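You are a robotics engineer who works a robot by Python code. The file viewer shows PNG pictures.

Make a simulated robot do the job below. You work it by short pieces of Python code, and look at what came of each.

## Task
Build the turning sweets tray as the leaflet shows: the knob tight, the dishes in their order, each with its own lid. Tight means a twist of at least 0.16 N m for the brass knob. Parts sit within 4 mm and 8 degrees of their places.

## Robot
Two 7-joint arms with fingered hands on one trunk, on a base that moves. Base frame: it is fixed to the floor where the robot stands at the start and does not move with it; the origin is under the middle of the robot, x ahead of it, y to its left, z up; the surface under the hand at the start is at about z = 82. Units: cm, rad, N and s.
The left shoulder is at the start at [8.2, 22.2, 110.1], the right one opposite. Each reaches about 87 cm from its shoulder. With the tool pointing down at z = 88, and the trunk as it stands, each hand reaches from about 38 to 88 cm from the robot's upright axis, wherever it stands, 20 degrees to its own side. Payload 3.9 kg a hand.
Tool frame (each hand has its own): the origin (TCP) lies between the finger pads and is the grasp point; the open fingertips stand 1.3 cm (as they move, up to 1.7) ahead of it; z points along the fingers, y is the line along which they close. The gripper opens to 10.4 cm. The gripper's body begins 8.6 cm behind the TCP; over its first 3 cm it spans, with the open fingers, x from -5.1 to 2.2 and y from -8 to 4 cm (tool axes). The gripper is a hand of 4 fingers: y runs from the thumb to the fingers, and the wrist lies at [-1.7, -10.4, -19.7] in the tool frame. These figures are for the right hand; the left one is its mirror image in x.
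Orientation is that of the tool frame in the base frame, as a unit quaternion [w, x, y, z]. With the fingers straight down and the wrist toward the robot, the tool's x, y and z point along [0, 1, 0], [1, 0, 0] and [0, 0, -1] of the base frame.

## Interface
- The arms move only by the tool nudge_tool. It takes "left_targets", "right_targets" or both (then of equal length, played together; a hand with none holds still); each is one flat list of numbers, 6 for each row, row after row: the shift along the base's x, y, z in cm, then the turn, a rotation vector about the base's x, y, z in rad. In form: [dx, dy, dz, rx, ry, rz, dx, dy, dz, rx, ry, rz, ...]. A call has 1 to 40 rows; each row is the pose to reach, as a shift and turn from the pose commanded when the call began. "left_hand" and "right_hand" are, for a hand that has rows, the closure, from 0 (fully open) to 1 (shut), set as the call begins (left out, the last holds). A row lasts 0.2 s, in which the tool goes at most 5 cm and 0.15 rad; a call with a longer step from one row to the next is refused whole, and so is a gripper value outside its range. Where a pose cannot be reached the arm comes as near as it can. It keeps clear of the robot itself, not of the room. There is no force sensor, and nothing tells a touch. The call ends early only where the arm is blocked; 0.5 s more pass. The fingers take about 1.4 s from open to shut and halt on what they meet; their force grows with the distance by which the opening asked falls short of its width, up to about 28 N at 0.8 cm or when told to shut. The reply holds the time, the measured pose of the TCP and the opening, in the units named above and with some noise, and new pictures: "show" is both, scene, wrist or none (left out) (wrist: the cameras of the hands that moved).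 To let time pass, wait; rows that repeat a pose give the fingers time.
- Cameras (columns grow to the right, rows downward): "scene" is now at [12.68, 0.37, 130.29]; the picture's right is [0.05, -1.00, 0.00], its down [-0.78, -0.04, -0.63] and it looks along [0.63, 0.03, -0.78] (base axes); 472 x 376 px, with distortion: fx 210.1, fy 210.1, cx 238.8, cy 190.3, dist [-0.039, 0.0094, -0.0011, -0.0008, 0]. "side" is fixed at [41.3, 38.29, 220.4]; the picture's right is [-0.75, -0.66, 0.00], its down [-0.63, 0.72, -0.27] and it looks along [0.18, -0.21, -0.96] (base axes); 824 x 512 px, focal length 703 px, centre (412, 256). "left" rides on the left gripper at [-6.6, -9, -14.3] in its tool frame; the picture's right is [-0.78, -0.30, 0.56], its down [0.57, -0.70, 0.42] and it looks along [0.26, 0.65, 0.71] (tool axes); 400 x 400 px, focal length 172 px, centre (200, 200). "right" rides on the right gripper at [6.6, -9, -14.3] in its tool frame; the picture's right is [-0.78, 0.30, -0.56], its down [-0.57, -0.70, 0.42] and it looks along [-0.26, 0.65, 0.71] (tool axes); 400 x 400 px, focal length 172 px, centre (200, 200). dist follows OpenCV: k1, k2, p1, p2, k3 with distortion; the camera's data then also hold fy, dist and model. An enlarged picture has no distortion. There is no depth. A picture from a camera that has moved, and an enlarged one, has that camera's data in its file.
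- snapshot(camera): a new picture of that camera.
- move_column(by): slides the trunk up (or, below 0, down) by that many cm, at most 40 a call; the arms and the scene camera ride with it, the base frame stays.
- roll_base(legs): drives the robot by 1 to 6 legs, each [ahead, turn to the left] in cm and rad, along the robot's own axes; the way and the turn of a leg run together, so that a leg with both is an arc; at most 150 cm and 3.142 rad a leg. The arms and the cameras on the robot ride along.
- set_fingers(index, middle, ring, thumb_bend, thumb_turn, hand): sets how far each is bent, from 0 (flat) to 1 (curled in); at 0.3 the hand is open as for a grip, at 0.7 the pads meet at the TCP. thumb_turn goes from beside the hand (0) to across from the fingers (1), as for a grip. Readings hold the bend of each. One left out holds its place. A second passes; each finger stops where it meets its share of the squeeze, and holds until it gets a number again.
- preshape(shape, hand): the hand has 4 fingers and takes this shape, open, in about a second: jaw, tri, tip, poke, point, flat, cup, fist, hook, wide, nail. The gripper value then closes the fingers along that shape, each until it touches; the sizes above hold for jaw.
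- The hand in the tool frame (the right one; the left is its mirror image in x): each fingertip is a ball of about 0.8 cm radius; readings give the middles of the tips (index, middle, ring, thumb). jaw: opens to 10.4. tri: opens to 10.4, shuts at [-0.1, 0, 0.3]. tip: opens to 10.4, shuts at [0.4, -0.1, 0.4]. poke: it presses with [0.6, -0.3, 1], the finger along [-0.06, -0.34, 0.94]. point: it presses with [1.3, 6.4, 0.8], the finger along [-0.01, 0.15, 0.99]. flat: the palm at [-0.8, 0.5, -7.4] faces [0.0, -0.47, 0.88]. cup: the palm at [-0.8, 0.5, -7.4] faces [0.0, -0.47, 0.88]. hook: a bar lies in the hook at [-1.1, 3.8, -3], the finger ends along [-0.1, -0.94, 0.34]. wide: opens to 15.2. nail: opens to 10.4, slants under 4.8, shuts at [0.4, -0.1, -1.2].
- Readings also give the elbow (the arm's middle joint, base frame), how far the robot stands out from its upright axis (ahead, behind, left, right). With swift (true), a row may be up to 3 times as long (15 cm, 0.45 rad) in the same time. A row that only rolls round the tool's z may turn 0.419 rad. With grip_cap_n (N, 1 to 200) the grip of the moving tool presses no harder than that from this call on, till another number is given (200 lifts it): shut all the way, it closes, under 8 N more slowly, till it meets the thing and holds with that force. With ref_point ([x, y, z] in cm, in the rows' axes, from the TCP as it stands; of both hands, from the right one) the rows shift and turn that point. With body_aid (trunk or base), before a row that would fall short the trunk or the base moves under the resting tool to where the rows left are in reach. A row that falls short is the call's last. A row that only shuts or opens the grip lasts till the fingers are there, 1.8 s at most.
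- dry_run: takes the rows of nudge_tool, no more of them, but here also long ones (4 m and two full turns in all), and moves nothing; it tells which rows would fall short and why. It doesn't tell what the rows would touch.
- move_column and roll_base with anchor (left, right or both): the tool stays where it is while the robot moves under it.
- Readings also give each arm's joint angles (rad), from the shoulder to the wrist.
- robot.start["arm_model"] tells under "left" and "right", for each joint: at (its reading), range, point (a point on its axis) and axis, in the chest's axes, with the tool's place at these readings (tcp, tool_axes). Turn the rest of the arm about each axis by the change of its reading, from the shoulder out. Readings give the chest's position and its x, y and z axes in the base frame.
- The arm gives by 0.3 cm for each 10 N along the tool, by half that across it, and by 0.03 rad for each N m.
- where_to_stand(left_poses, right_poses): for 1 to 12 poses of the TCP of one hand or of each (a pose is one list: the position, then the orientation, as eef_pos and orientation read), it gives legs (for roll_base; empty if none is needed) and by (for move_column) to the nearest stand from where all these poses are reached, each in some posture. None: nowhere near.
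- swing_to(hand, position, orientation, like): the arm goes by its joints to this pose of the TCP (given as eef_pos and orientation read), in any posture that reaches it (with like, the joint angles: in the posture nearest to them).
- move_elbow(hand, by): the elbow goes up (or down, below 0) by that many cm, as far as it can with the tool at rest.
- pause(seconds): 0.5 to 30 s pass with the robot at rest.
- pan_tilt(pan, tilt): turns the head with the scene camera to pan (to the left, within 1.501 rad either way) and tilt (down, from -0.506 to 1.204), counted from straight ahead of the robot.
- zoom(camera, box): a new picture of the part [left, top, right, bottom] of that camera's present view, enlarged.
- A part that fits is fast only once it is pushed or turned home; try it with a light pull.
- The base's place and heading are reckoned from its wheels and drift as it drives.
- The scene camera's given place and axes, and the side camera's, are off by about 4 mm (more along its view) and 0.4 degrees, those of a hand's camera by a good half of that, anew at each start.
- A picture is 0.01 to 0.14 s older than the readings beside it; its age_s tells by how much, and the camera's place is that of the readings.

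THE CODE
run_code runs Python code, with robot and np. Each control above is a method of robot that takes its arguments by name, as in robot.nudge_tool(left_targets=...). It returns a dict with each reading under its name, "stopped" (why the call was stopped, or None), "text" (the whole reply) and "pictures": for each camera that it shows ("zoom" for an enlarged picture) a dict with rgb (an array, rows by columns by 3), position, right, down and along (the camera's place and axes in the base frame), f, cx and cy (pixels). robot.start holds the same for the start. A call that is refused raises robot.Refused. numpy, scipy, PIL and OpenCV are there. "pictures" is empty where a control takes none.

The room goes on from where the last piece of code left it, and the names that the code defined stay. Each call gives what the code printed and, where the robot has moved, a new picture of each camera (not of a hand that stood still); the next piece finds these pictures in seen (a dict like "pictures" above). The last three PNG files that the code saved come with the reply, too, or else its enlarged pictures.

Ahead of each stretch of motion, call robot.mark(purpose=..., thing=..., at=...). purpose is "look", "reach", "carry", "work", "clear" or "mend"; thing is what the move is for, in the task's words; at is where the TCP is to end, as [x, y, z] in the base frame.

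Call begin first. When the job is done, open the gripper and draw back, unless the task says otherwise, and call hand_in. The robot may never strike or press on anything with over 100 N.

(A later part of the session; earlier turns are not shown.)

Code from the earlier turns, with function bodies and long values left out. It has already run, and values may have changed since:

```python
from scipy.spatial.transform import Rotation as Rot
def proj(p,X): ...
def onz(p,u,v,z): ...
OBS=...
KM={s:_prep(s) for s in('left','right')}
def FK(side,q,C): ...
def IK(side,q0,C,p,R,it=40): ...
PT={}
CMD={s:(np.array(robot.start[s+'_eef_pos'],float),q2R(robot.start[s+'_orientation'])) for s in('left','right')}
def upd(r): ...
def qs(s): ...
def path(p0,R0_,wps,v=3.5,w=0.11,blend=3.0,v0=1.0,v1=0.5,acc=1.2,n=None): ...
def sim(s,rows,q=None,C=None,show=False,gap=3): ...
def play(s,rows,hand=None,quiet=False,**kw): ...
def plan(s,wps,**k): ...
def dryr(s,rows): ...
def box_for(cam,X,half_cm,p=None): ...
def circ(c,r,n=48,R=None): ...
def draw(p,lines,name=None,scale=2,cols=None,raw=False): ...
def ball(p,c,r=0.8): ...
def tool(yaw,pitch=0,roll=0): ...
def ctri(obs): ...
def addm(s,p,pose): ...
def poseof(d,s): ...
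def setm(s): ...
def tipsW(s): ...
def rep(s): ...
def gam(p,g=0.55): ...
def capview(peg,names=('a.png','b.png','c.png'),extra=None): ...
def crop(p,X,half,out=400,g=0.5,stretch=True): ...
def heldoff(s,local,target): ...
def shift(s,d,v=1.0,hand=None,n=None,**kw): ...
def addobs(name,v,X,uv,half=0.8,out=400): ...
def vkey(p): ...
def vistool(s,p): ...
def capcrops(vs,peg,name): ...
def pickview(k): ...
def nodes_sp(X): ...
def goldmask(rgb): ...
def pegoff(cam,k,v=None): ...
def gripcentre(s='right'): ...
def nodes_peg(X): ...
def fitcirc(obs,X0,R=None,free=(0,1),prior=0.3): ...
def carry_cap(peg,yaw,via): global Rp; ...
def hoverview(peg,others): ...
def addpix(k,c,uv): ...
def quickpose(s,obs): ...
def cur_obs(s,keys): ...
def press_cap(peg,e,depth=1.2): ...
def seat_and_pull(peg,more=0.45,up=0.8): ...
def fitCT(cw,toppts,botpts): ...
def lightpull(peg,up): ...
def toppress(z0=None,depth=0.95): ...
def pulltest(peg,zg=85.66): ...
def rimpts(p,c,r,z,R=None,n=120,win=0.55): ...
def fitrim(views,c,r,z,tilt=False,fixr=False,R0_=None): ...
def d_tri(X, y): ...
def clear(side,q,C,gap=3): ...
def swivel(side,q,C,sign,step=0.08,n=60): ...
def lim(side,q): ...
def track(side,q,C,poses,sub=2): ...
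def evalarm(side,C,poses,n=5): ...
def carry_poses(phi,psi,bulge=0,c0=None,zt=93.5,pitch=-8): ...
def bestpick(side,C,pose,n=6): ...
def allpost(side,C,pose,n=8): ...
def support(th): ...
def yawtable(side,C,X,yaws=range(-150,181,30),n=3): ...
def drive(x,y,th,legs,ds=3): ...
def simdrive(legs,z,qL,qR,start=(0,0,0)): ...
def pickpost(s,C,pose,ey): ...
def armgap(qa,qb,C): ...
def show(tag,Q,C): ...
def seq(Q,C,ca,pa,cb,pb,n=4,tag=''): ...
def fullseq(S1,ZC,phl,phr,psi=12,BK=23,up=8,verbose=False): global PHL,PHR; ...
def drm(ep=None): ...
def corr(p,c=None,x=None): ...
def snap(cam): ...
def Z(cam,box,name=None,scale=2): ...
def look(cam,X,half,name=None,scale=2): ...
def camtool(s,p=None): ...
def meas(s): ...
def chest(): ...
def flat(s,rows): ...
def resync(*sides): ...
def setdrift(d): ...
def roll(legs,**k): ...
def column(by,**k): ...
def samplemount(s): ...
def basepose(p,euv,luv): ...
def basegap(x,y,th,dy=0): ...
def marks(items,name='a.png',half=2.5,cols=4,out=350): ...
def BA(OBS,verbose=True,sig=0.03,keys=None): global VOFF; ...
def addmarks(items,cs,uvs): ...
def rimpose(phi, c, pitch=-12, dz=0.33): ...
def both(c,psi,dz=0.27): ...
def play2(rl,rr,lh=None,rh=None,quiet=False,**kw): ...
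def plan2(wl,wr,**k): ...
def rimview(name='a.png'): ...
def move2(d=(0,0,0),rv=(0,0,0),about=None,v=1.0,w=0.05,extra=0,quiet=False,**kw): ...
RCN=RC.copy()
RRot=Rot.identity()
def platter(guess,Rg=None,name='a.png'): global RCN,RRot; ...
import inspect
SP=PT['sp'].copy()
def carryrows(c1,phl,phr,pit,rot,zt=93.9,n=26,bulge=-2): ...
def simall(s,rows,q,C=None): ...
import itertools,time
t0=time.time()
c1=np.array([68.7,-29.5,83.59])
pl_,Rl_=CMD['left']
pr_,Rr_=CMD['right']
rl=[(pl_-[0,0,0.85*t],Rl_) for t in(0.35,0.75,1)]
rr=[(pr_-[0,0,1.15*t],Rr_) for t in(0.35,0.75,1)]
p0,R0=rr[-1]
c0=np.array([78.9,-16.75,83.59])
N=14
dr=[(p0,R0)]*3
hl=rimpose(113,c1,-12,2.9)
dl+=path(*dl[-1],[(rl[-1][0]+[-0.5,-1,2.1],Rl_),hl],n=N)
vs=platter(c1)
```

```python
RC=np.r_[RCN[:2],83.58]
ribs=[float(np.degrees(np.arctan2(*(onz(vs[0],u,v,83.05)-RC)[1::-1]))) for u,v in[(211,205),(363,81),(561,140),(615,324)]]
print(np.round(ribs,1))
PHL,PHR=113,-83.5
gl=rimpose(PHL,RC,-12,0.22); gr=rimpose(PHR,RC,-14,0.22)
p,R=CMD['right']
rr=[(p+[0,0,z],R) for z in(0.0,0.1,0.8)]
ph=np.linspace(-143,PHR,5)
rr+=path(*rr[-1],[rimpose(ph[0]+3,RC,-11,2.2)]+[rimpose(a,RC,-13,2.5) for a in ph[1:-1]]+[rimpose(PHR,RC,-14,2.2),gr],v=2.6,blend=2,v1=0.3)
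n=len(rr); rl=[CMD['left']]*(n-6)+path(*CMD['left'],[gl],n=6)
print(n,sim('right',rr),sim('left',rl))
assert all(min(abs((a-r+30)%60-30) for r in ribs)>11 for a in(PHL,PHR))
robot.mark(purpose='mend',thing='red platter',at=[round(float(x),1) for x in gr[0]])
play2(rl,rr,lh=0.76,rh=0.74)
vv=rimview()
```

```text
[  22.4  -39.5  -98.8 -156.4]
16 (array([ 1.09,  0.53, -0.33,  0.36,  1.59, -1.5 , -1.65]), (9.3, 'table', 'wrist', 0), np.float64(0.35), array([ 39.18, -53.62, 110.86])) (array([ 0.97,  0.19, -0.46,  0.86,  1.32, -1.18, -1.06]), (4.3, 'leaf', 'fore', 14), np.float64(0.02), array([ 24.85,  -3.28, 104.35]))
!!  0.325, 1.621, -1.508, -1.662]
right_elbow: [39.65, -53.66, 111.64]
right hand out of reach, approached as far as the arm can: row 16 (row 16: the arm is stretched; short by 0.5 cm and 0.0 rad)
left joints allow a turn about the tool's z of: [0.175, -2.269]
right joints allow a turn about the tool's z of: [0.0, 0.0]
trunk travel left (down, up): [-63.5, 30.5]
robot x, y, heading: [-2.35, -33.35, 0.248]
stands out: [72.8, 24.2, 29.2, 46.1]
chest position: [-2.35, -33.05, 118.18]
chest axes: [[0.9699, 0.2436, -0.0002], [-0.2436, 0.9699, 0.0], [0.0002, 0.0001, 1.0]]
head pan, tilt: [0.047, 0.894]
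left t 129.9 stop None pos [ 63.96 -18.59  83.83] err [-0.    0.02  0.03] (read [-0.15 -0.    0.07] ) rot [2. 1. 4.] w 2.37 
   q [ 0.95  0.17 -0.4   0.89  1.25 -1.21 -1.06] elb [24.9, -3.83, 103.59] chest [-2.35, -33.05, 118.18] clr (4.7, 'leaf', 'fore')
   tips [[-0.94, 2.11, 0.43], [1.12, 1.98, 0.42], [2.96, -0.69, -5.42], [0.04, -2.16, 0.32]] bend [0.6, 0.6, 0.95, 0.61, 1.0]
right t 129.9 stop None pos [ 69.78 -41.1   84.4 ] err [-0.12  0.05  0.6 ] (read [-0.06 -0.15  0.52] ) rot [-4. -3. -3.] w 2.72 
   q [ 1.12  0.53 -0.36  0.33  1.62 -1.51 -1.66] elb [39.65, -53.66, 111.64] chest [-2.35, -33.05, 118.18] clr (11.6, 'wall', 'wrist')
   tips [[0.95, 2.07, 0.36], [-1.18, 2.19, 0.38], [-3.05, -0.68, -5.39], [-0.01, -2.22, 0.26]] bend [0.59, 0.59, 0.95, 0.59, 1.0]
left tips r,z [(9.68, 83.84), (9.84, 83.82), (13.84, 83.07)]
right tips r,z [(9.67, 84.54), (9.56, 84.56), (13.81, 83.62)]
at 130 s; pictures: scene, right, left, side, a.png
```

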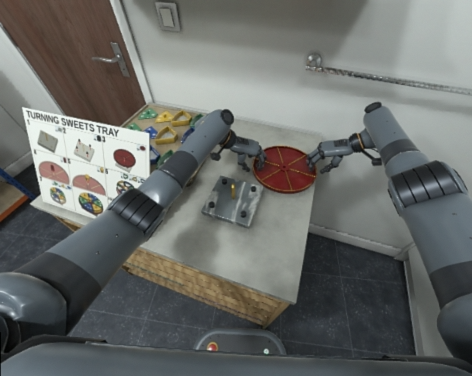

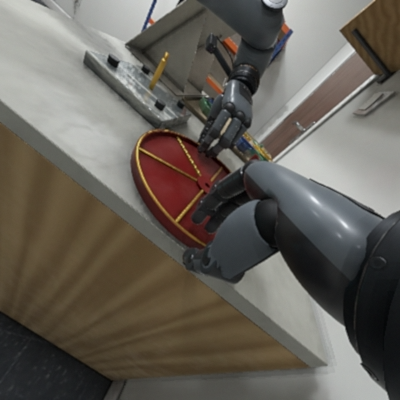

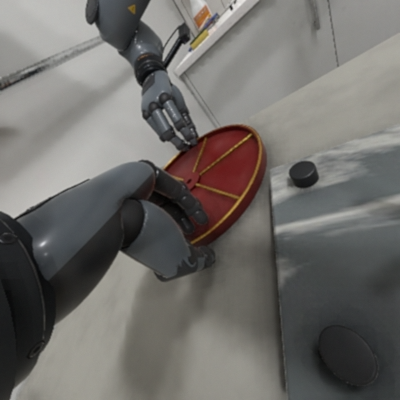

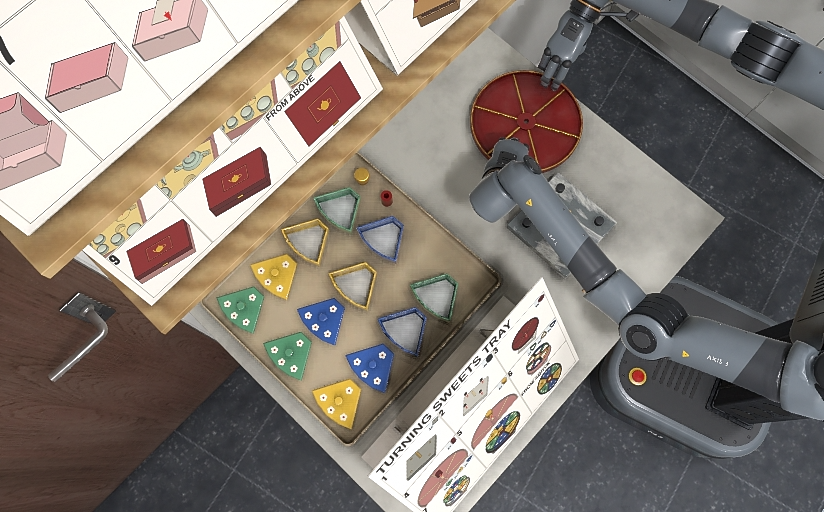

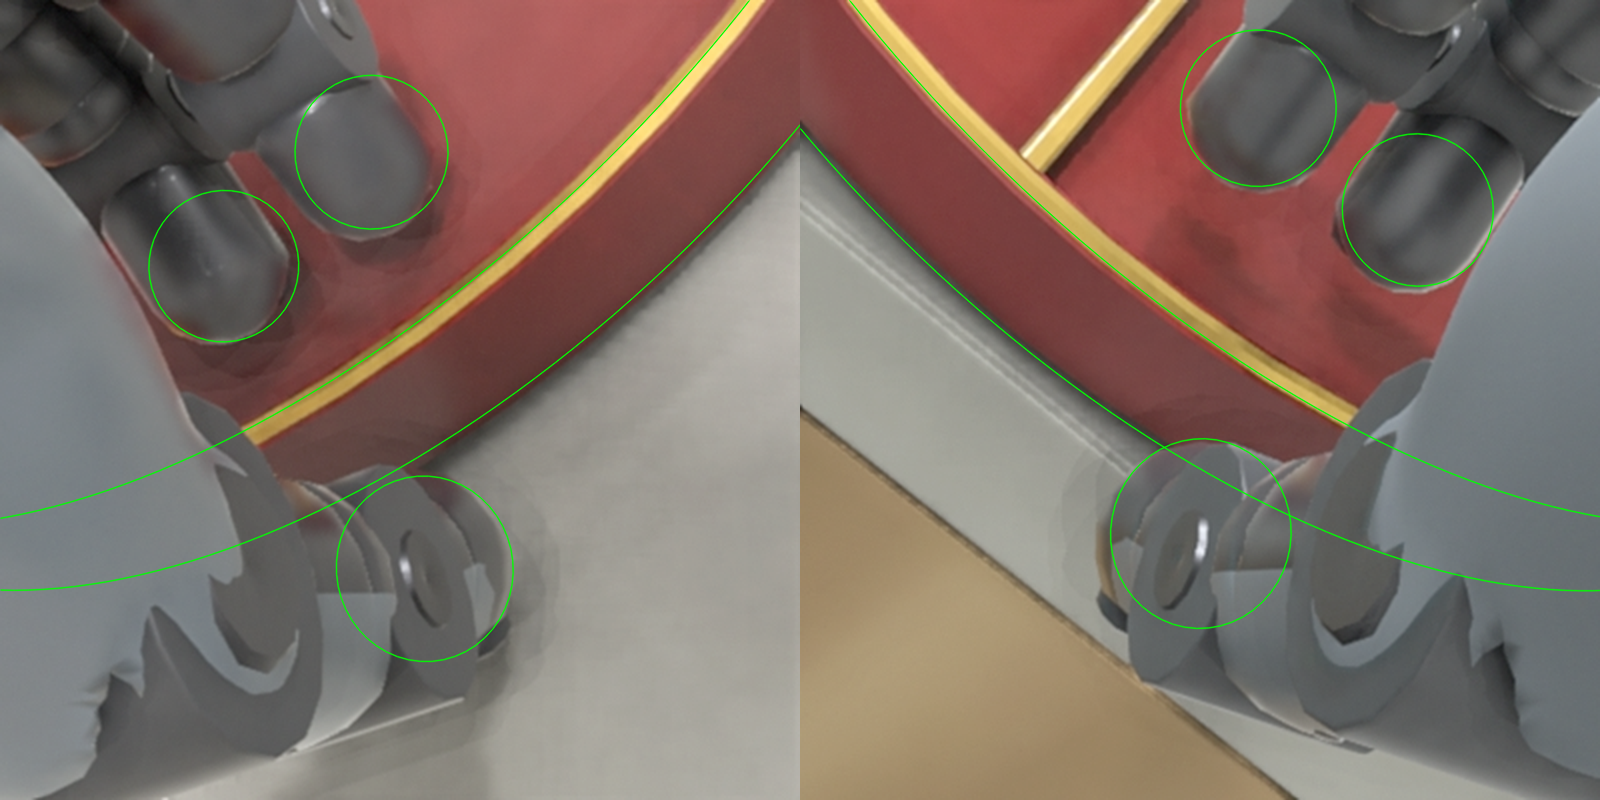

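```python
resync('right')
PHR=-87
gr=rimpose(PHR,RC,-12,0.2)
rows=plan('right',[gr],n=3)
print(sim('right',rows)); print(dryr('right',rows)[:120])
play('right',rows)
vv=rimview()
```

```text
(array([ 1.25,  0.47, -0.44,  0.05,  1.65, -1.46, -1.75]), (11.5, 'wall', 'wrist', 0), np.float64(0.42), array([ 40.05, -50.11, 114.43]))
every row is in reach
right fingertips at the last pose, as now bent (base frame): [[68.2, -39.5, 83.8], [70.2, -39.3, 8
right t 131.0 stop None pos [ 68.96 -41.19  83.71] err [-0.22  0.02 -0.07] (read [-0.09  0.02 -0.09] ) rot [2. 0. 3.] w 2.72 
   q [ 0.87  0.61 -0.32  0.78  1.58 -1.45 -1.41] elb [37.11, -58.5, 106.17] chest [-2.28, -33.05, 118.14] clr (13.0, 'wall', 'wrist')
   tips [[0.95, 2.07, 0.36], [-1.18, 2.19, 0.38], [-3.05, -0.68, -5.39], [-0.01, -2.22, 0.26]] bend [0.59, 0.59, 0.95, 0.59, 1.0]
left tips r,z [(9.64, 83.87), (9.8, 83.85), (13.8, 83.1)]
right tips r,z [(9.72, 83.79), (9.57, 83.79), (13.86, 82.99)]
at 131 s; pictures: scene, right, side, a.png
```

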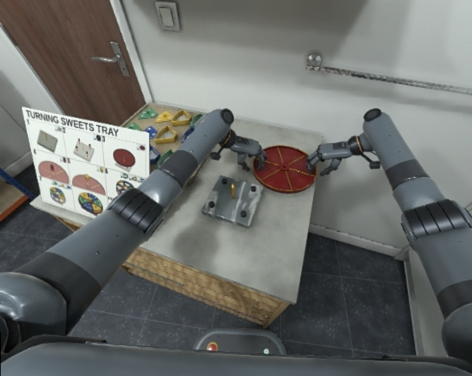

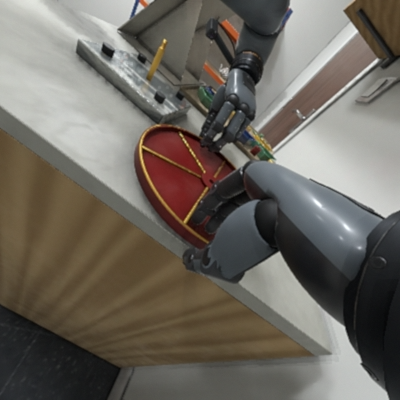

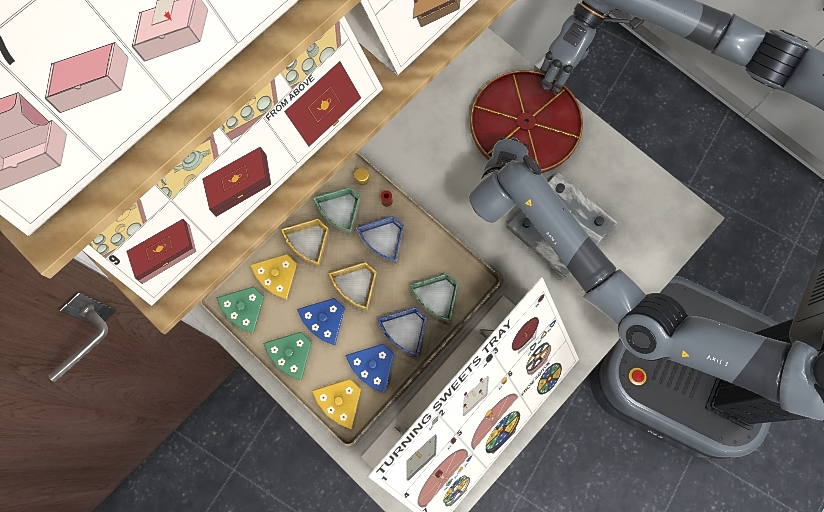

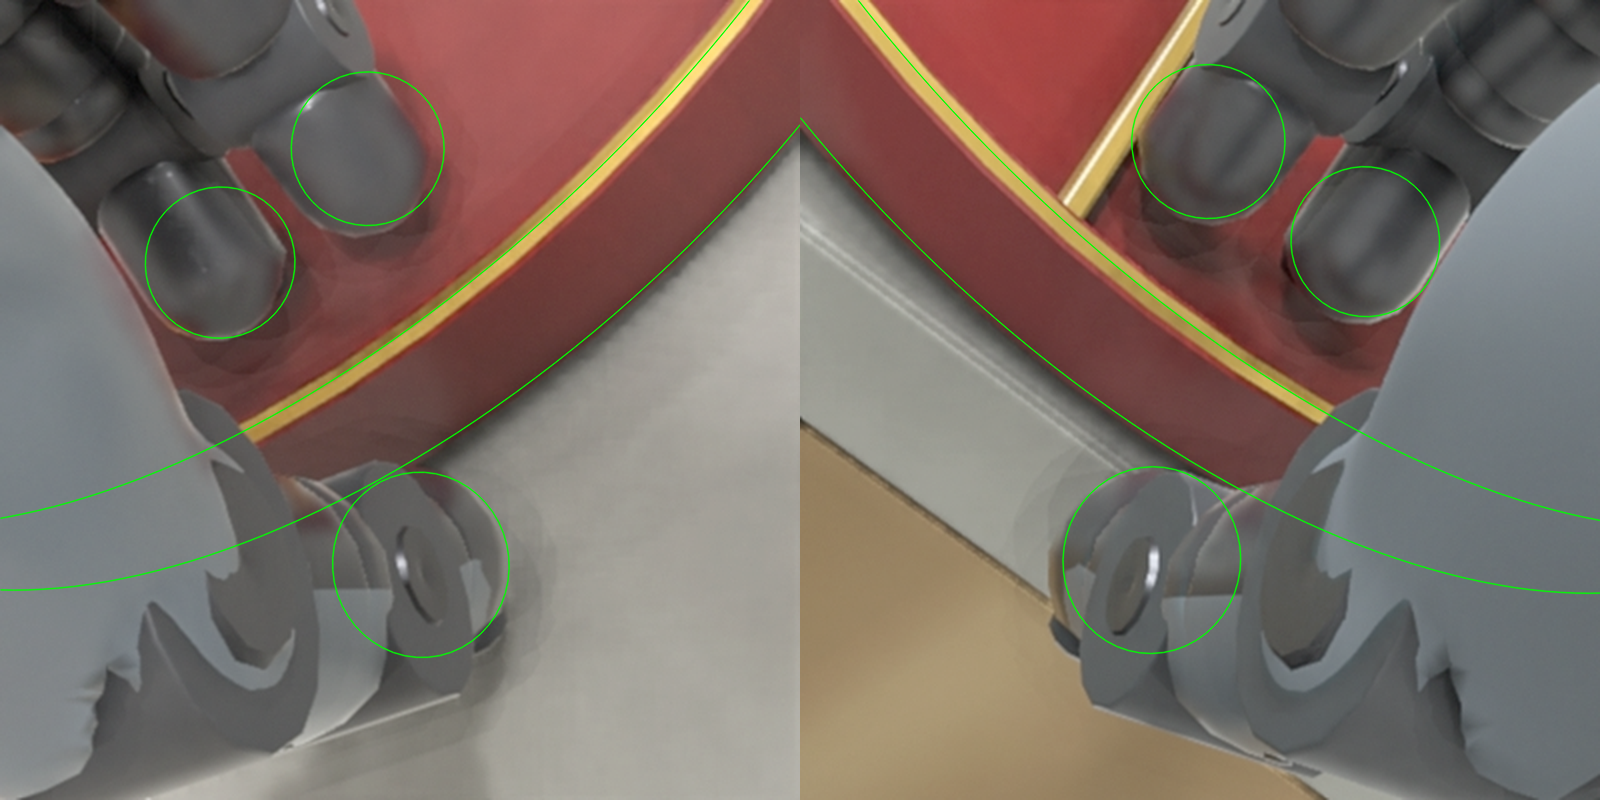

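```python
pl_,Rl_=CMD['left']; 
play2([(pl_-[0,0,0.06],Rl_)]*5,[CMD['right']]*5,lh=1,rh=1,grip_cap_n=24)
vv=rimview('b.png')
```

```text
left t 133.6 stop None pos [ 63.89 -18.71  83.77] err [-0.07 -0.11  0.03] (read [ 0.06 -0.08  0.1 ] ) rot [2. 1. 2.] w 0.03 
   q [ 0.95  0.17 -0.4   0.88  1.25 -1.21 -1.06] elb [25.07, -4.02, 103.81] chest [-2.32, -33.03, 118.14] clr (4.7, 'leaf', 'fore')
   tips [[-0.64, 0.6, 0.52], [1.14, 0.67, 0.36], [3.0, -0.46, -6.39], [-0.05, -0.89, 0.17]] bend [0.69, 0.7, 1.0, 0.69, 1.0]
right t 133.6 stop None pos [ 68.9  -41.03  83.83] err [-0.29  0.19  0.05] (read [-0.2   0.07  0.01] ) rot [ 6. -1.  5.] w 0.0 
   q [ 0.88  0.61 -0.32  0.78  1.58 -1.45 -1.41] elb [37.11, -58.82, 106.08] chest [-2.32, -33.03, 118.14] clr (13.0, 'wall', 'wrist')
   tips [[0.67, 0.47, 0.4], [-1.18, 0.52, 0.31], [-3.0, -0.45, -6.41], [0.05, -0.82, 0.2]] bend [0.7, 0.71, 1.0, 0.68, 1.0]
left tips r,z [(11.04, 83.39), (11.03, 83.56), (12.55, 83.42)]
right tips r,z [(11.07, 83.54), (11.03, 83.64), (12.34, 83.46)]
at 134 s; pictures: scene, right, left, side, b.png
```

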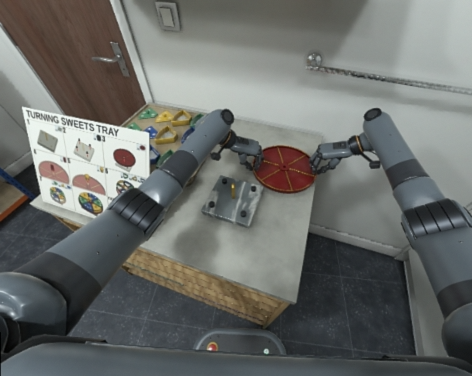

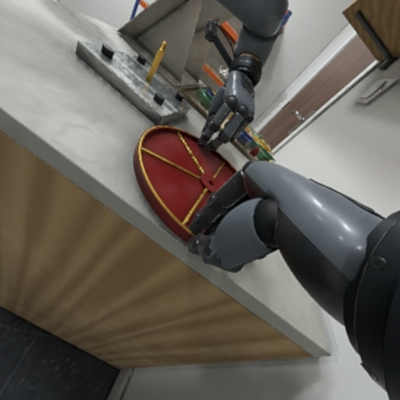

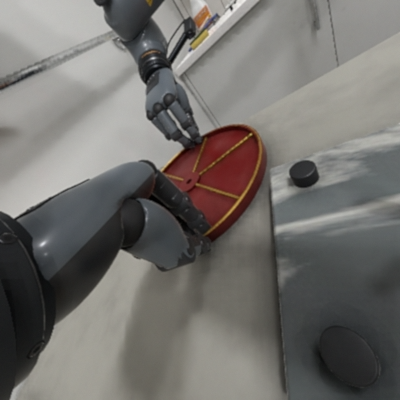

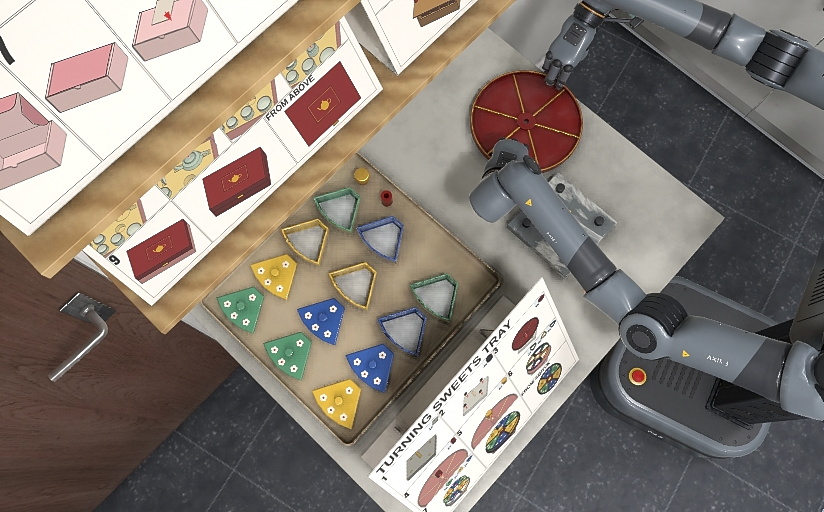

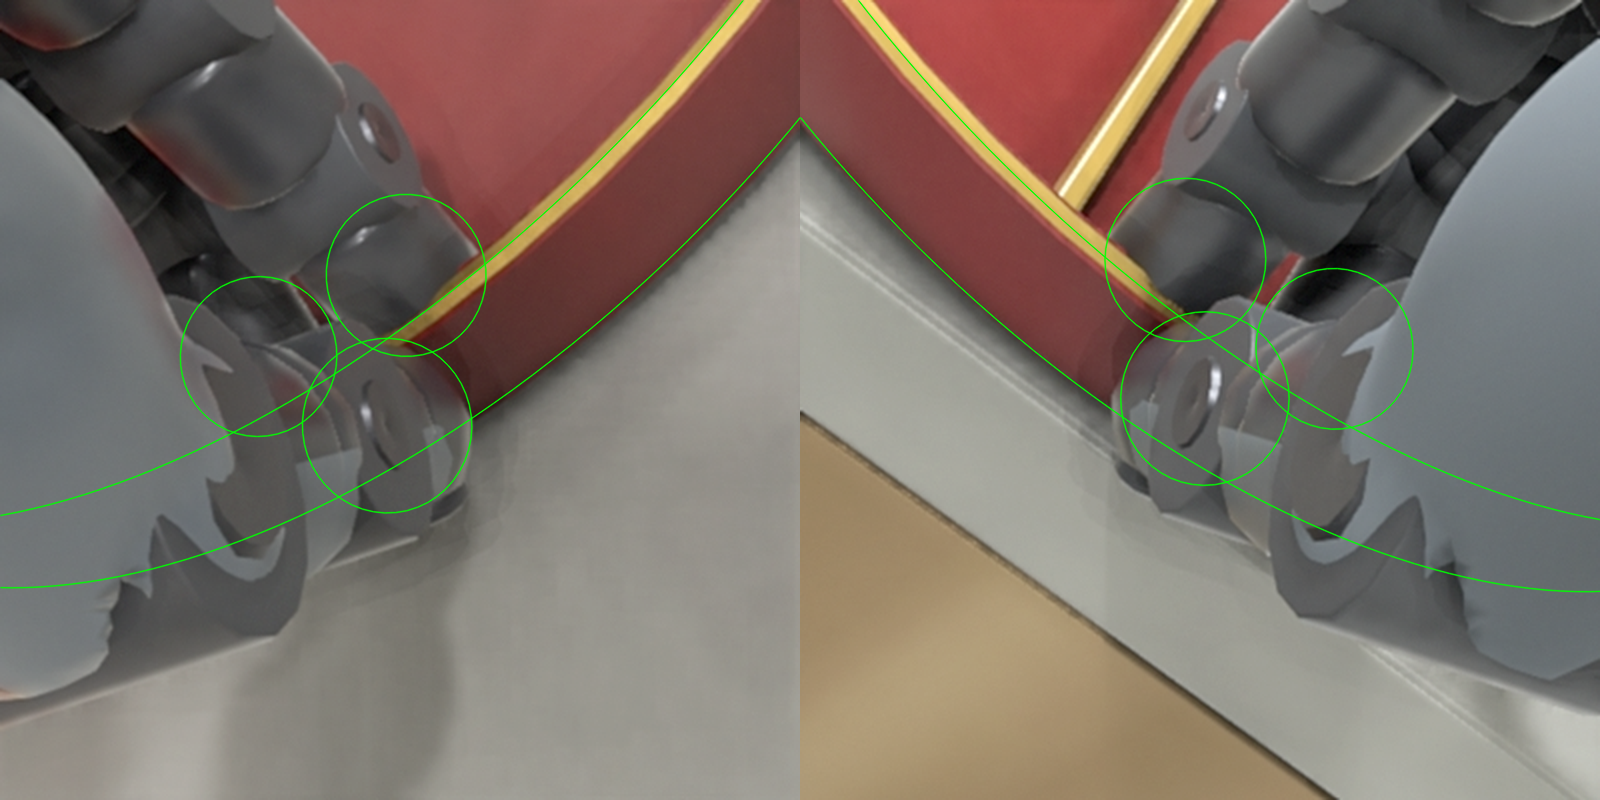

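```python
robot.mark(purpose='carry',thing='red platter',at=[55.5,-25.3,87.1])
move2((0,0,1.6),about=RC,v=0.5)
vs=platter(RC+[0,0,1.3])
def relrim():
    for s in('left','right'):
        T=RRot.inv().apply(tipsW(s)[[0,1,3]]-RCN); print(s,'tips r,dz',[(round(float(np.hypot(*t[:2])),2),round(float(t[2]),2)) for t in T])
relrim()
```

```text
left t 135.0 stop None pos [ 63.97 -18.76  85.18] err [ 0.01 -0.15 -0.16] (read [-0.03 -0.1   0.01] ) rot [2. 1. 1.] w 0.03 
   q [ 0.95  0.18 -0.4   0.93  1.25 -1.23 -1.02] elb [24.74, -4.0, 103.59] chest [-2.25, -33.04, 118.14] clr (4.6, 'leaf', 'fore')
   tips [[-0.64, 0.6, 0.52], [1.14, 0.67, 0.36], [3.02, -0.42, -6.53], [-0.05, -0.89, 0.17]] bend [0.69, 0.7, 1.0, 0.69, 1.0]
right t 135.0 stop None pos [ 68.96 -41.19  85.15] err [-0.23  0.03 -0.23] (read [ 0.06  0.07 -0.25] ) rot [3. 2. 4.] w 0.0 
   q [ 0.87  0.63 -0.31  0.84  1.58 -1.46 -1.37] elb [37.0, -59.12, 106.35] chest [-2.25, -33.04, 118.14] clr (12.9, 'wall', 'wrist')
   tips [[0.65, 0.61, 0.36], [-1.11, 0.55, 0.44], [-3.0, -0.45, -6.41], [0.05, -0.82, 0.2]] bend [0.7, 0.71, 1.0, 0.68, 1.0]
rim [ 68.56 -29.54  84.94  11.79] tilt deg [0.4  0.25 0.  ] n [91, 91, 44, 49] rms 0.041
left tips r,dz [(11.04, -0.24), (11.05, -0.07), (12.56, -0.22)]
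right tips r,dz [(11.01, 0.06), (11.05, -0.02), (12.41, -0.07)]
at 135 s; pictures: scene, right, left, side, a.png
```

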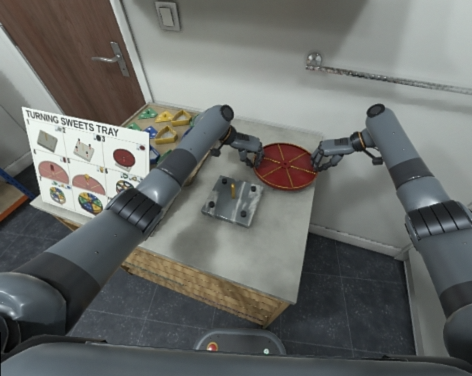

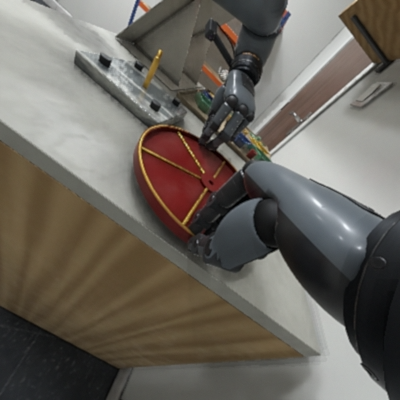

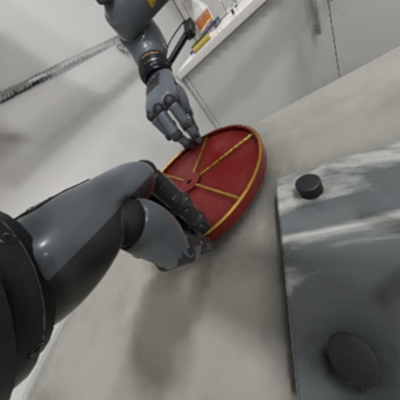

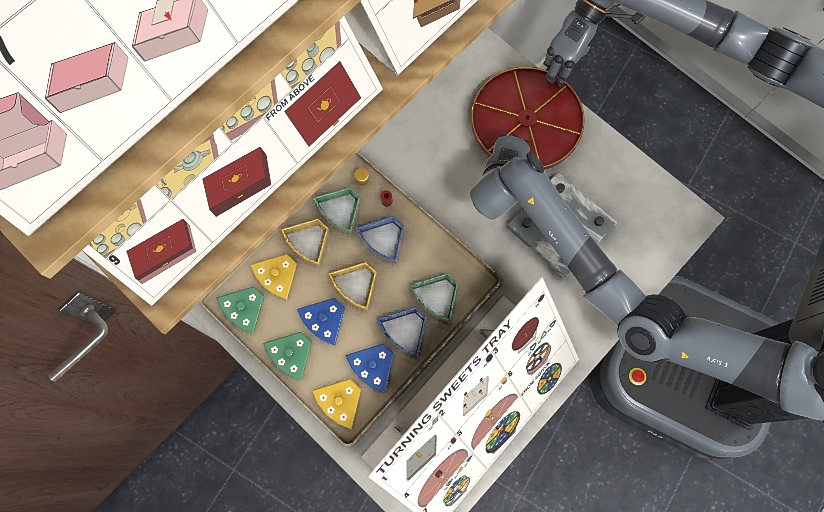

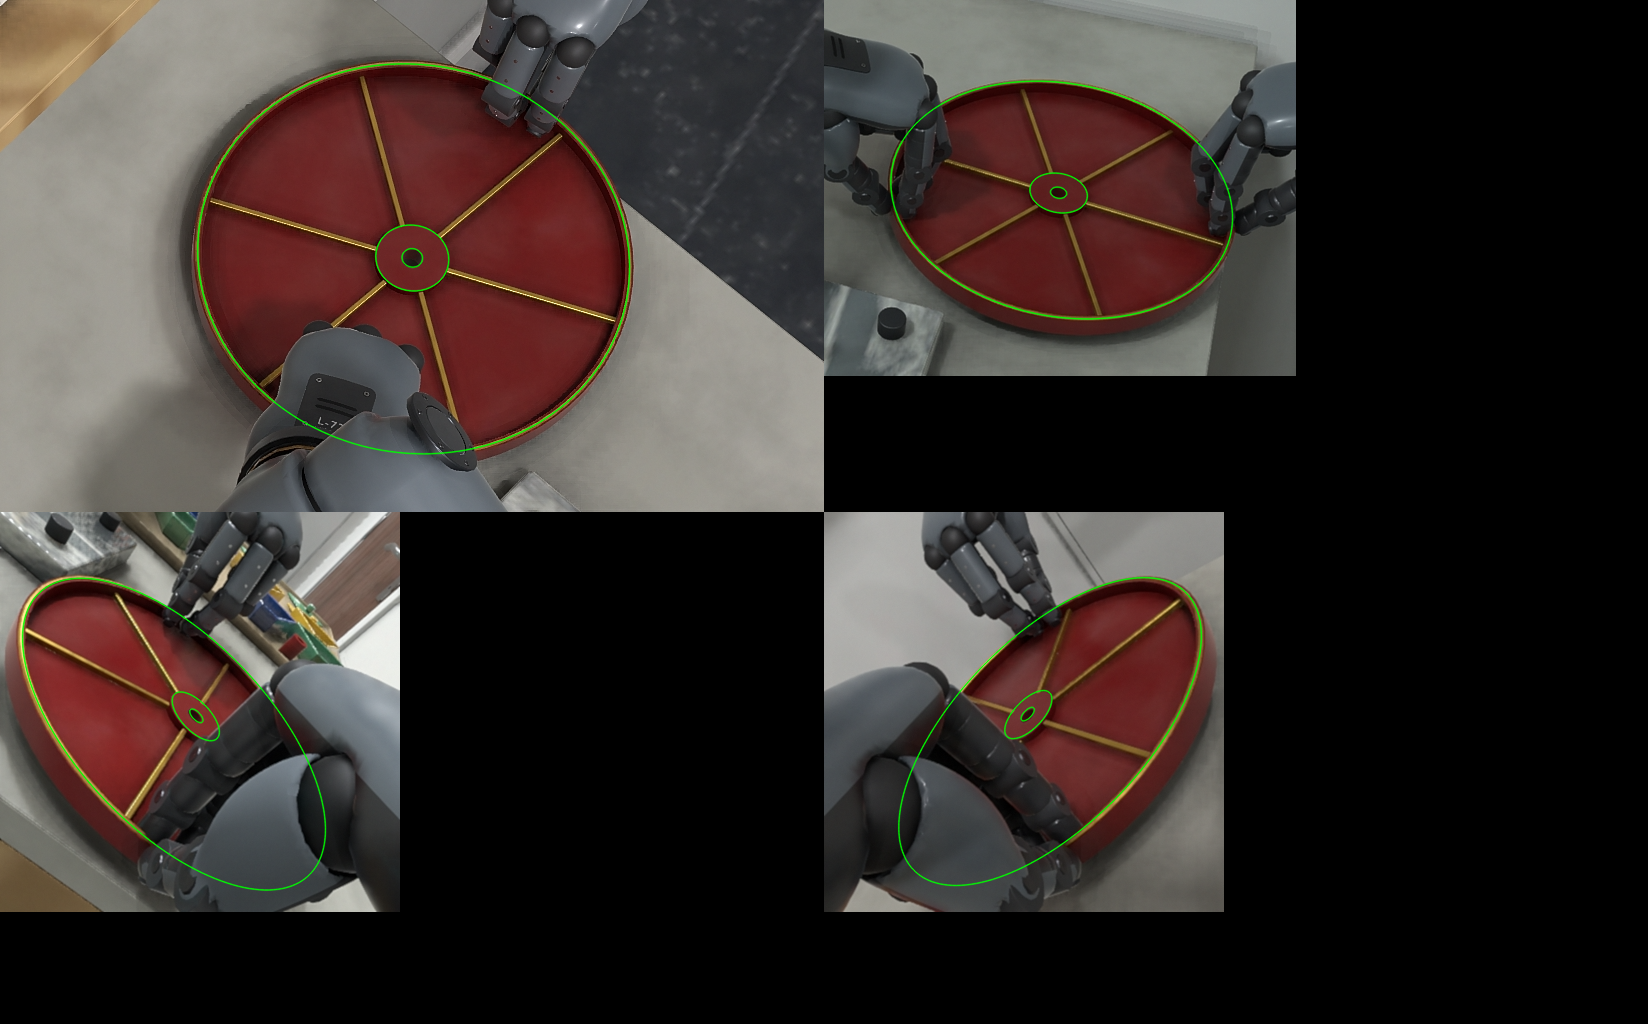

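```python
items=[('scene','sp'),('right','sp'),('left','sp'),('side','sp')]
cs=marks(items,half=1.5,out=400)
print(type(OBS), len(OBS))
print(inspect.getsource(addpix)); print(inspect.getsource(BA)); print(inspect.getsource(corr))
```

```text
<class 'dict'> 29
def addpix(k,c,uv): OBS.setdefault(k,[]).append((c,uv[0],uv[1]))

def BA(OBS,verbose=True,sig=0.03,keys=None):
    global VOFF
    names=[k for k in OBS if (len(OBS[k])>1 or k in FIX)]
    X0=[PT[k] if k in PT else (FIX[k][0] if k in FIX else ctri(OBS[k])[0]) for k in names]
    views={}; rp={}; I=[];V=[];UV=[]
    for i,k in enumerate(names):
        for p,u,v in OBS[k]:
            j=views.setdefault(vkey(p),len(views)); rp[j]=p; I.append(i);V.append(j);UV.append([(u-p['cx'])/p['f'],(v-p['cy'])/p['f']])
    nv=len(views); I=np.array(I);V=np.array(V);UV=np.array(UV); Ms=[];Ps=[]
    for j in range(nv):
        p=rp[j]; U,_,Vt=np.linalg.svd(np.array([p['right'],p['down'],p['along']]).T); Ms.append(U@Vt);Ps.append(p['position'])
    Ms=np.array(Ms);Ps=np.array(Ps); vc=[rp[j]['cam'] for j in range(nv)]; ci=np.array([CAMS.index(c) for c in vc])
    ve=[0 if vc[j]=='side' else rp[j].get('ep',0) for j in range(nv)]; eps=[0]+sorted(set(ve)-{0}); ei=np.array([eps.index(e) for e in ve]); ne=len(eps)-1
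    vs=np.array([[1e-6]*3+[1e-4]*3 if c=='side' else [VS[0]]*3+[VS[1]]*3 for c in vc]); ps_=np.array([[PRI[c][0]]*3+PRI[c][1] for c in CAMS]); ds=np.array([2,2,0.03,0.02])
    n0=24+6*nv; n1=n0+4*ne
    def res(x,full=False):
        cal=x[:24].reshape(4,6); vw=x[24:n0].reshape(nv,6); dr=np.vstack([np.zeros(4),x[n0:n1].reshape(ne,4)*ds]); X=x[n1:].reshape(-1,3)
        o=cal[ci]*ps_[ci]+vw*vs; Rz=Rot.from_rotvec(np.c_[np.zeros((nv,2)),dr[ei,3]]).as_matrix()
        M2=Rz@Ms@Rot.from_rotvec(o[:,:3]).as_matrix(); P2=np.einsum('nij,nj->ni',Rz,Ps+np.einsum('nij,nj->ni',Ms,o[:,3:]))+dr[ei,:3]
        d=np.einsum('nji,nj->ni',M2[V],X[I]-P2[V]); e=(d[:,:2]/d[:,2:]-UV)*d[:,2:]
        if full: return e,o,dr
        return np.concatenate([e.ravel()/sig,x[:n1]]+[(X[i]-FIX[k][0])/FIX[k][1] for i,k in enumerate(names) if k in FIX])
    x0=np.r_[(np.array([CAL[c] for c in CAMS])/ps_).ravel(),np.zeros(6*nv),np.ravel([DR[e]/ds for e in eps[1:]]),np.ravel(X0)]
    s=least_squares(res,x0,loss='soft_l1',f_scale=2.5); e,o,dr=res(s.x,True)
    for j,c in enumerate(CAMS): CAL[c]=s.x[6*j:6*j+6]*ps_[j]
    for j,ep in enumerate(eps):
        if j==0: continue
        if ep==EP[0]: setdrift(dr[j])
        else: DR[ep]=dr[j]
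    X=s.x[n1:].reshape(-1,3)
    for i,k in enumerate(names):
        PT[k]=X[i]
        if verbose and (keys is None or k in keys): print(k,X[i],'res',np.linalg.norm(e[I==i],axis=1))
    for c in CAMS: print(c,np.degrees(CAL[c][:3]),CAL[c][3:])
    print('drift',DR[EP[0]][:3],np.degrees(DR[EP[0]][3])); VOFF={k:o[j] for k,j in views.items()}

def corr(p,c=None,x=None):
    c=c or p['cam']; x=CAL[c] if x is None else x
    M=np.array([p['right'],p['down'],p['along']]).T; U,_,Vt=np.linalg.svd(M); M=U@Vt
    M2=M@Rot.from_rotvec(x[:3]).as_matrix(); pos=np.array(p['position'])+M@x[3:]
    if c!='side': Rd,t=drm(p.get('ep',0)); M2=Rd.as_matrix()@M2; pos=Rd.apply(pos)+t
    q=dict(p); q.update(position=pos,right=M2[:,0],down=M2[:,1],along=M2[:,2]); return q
at 135 s; pictures: a.png
```

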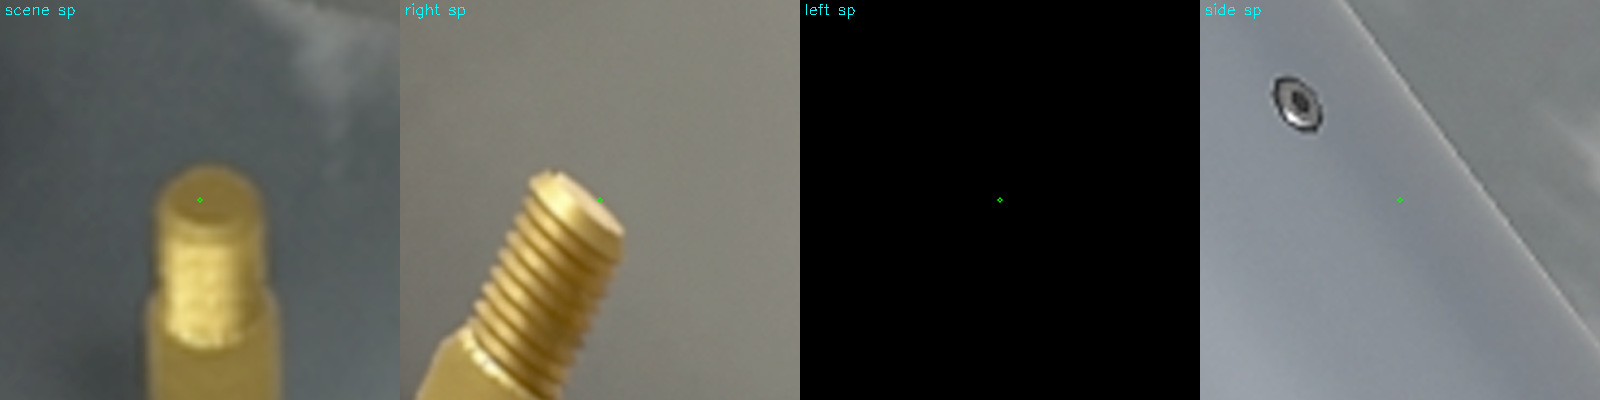

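```python
addmarks(items[:2],cs[:2],[(211,195),(188,199)])
for c,u,v in OBS['sp']:
    q=corr(c); z=(PT['sp']-q['position'])@q['along']; print(c['cam'],c.get('ep'),(np.array([u,v])-proj(q,PT['sp']))*z/c['f'])
CMD['right']=(CMD['right'][0]+[-0.13,0.04,0],CMD['right'][1]); CMD['left']=(CMD['left'][0]+[0,-0.07,0],CMD['left'][1])
def rigid(c0,ct,rot,n=34,bulge=-3.0,zt=94.0):
    out={'left':[],'right':[]}; cs_=[]; sm=lambda u:(lambda w:3*w*w-2*w**3)(np.clip(u,0,1))
    for k in range(1,n+1):
        t=k/n; h=sm(t/0.5); l=sm((t-0.1)/0.9); r_=sm((t-0.1)/0.85)
        c=np.r_[c0[:2]+(ct[:2]-c0[:2])*l+[0,bulge*np.sin(np.pi*l)],c0[2]+(zt-c0[2])*h+(ct[2]-zt)*sm((t-0.7)/0.3)]; cs_.append(c)
        Q=Rot.from_euler('z',rot*r_,degrees=True)
        for s in out: out[s].append((c+Q.apply(CMD[s][0]-c0),Q*CMD[s][1]))
    return out,np.array(cs_)
ct=np.r_[PT['sp'][:2],93.3]
rows,cc=rigid(RCN,ct,33)
for s in rows: print(s,simall(s,rows[s],qs(s)),dryr(s,rows[s])[:60])
d=np.hypot(*(cc[:,:2]-PT['sp'][:2]).T); print(np.c_[d,cc[:,2]-1.4][::3].T)
```

```text
side None [0. 0.]
scene None [-0.04 -0.01]
right None [-0.01 -0.03]
right None [ 0.05 -0.05]
right None [-0.05  0.07]
right None [0.06 0.01]
right None [-0.03 -0.08]
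scene 3 [0.06 0.05]
right 3 [0.01 0.  ]
scene 3 [ 0.08 -0.04]
right 3 [-0.09 -0.01]
left (array([-0.01,  0.53, -0.2 ,  2.46,  0.8 , -1.36, -0.14]), (3.8, 'leaf', 'wrist', 18), np.float64(0.02), np.float64(0.05), np.float64(0.08)) every row is in reach
left fingertips at the last pose, as n
right (array([ 0.87,  0.52, -0.43,  1.36,  1.68, -1.7 , -1.19]), (10.8, 'shelf', 'wrist', 15), np.float64(0.02), np.float64(0.29), np.float64(0.03)) every row is in reach
right fingertips at the last pose, as 
[[24.33 24.31 23.61 22.06 19.85 17.05 13.72 10.01  6.29  3.06  0.83  0.  ]
 [83.63 84.81 86.88 89.26 91.33 92.51 92.6  92.6  92.57 92.34 92.05 91.9 ]]
at 135 s; pictures: scene, side
```

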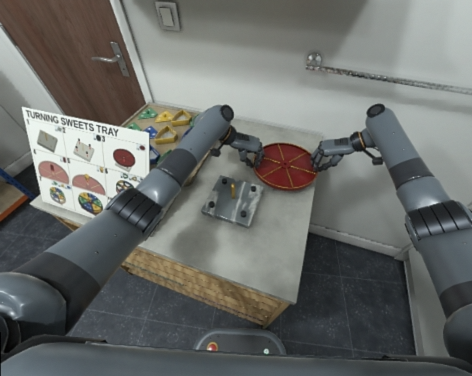

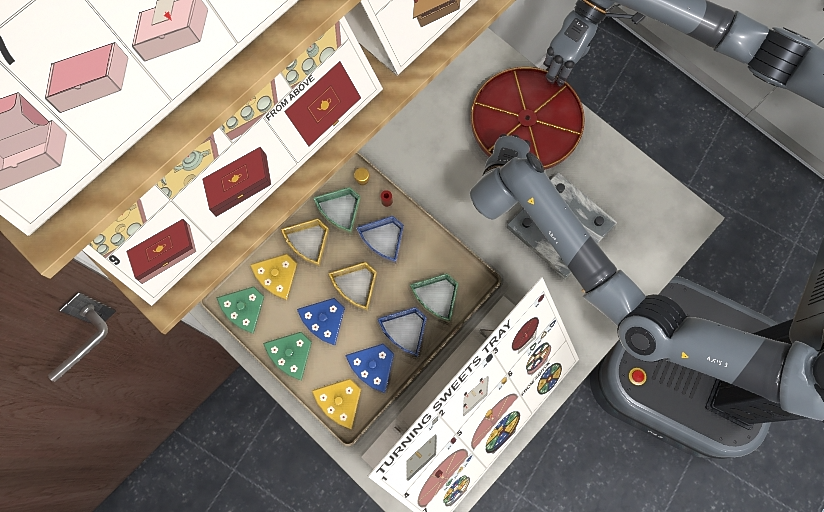

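```python
rows,cc=rigid(RCN,ct,31.5,bulge=-3.2)
for s in rows: print(s,simall(s,rows[s],qs(s)),dryr(s,rows[s])[:22])
play2(rows['left'],rows['right'])
vs=platter(ct); relrim(); print(RCN-ct)
```

```text
left (array([-0.  ,  0.54, -0.18,  2.44,  0.84, -1.37, -0.17]), (3.7, 'leaf', 'wrist', 18), np.float64(0.02), np.float64(0.07), np.float64(0.08)) every row is in reach

right (array([ 0.84,  0.53, -0.42,  1.4 ,  1.68, -1.68, -1.16]), (10.9, 'shelf', 'wrist', 15), np.float64(0.02), np.float64(0.3), np.float64(0.03)) every row is in reach

left t 142.1 stop None pos [38.82 -9.05 93.66] err [-0.03 -0.06 -0.04] (read [-0.02  0.07  0.08] ) rot [-5. -3. -2.] w 0.03 
   q [-0.01  0.54 -0.18  2.44  0.84 -1.36 -0.17] elb [-1.74, 4.72, 93.32] chest [-2.21, -33.1, 118.44] clr (5.6, 'leaf', 'hand')
   tips [[-0.64, 0.6, 0.52], [1.14, 0.67, 0.36], [3.02, -0.42, -6.53], [-0.04, -0.9, 0.13]] bend [0.69, 0.7, 1.0, 0.69, 1.0]
right t 142.1 stop None pos [ 54.87 -25.5   93.66] err [-0.08  0.02 -0.08] (read [-0.    0.05 -0.09] ) rot [ 0.  3. -0.] w 0.0 
   q [ 0.84  0.53 -0.42  1.39  1.67 -1.68 -1.16] elb [36.19, -56.8, 104.55] chest [-2.21, -33.1, 118.44] clr (14.5, 'shelf', 'wrist')
   tips [[0.74, 0.52, 0.44], [-1.11, 0.55, 0.44], [-2.97, -0.39, -6.44], [-0.05, -0.9, 0.12]] bend [0.7, 0.7, 1.0, 0.69, 1.0]
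rim [ 48.4  -15.86  93.27  11.79] tilt deg [-1.48  2.27  0.  ] n [97, 85, 38, 46] rms 0.034
left tips r,dz [(11.07, -0.21), (11.07, 0.03), (12.6, -0.15)]
right tips r,dz [(11.04, 0.04), (11.02, 0.13), (12.46, 0.09)]
[-0.05 -0.   -0.03]
at 142 s; pictures: scene, right, left, side, a.png
```

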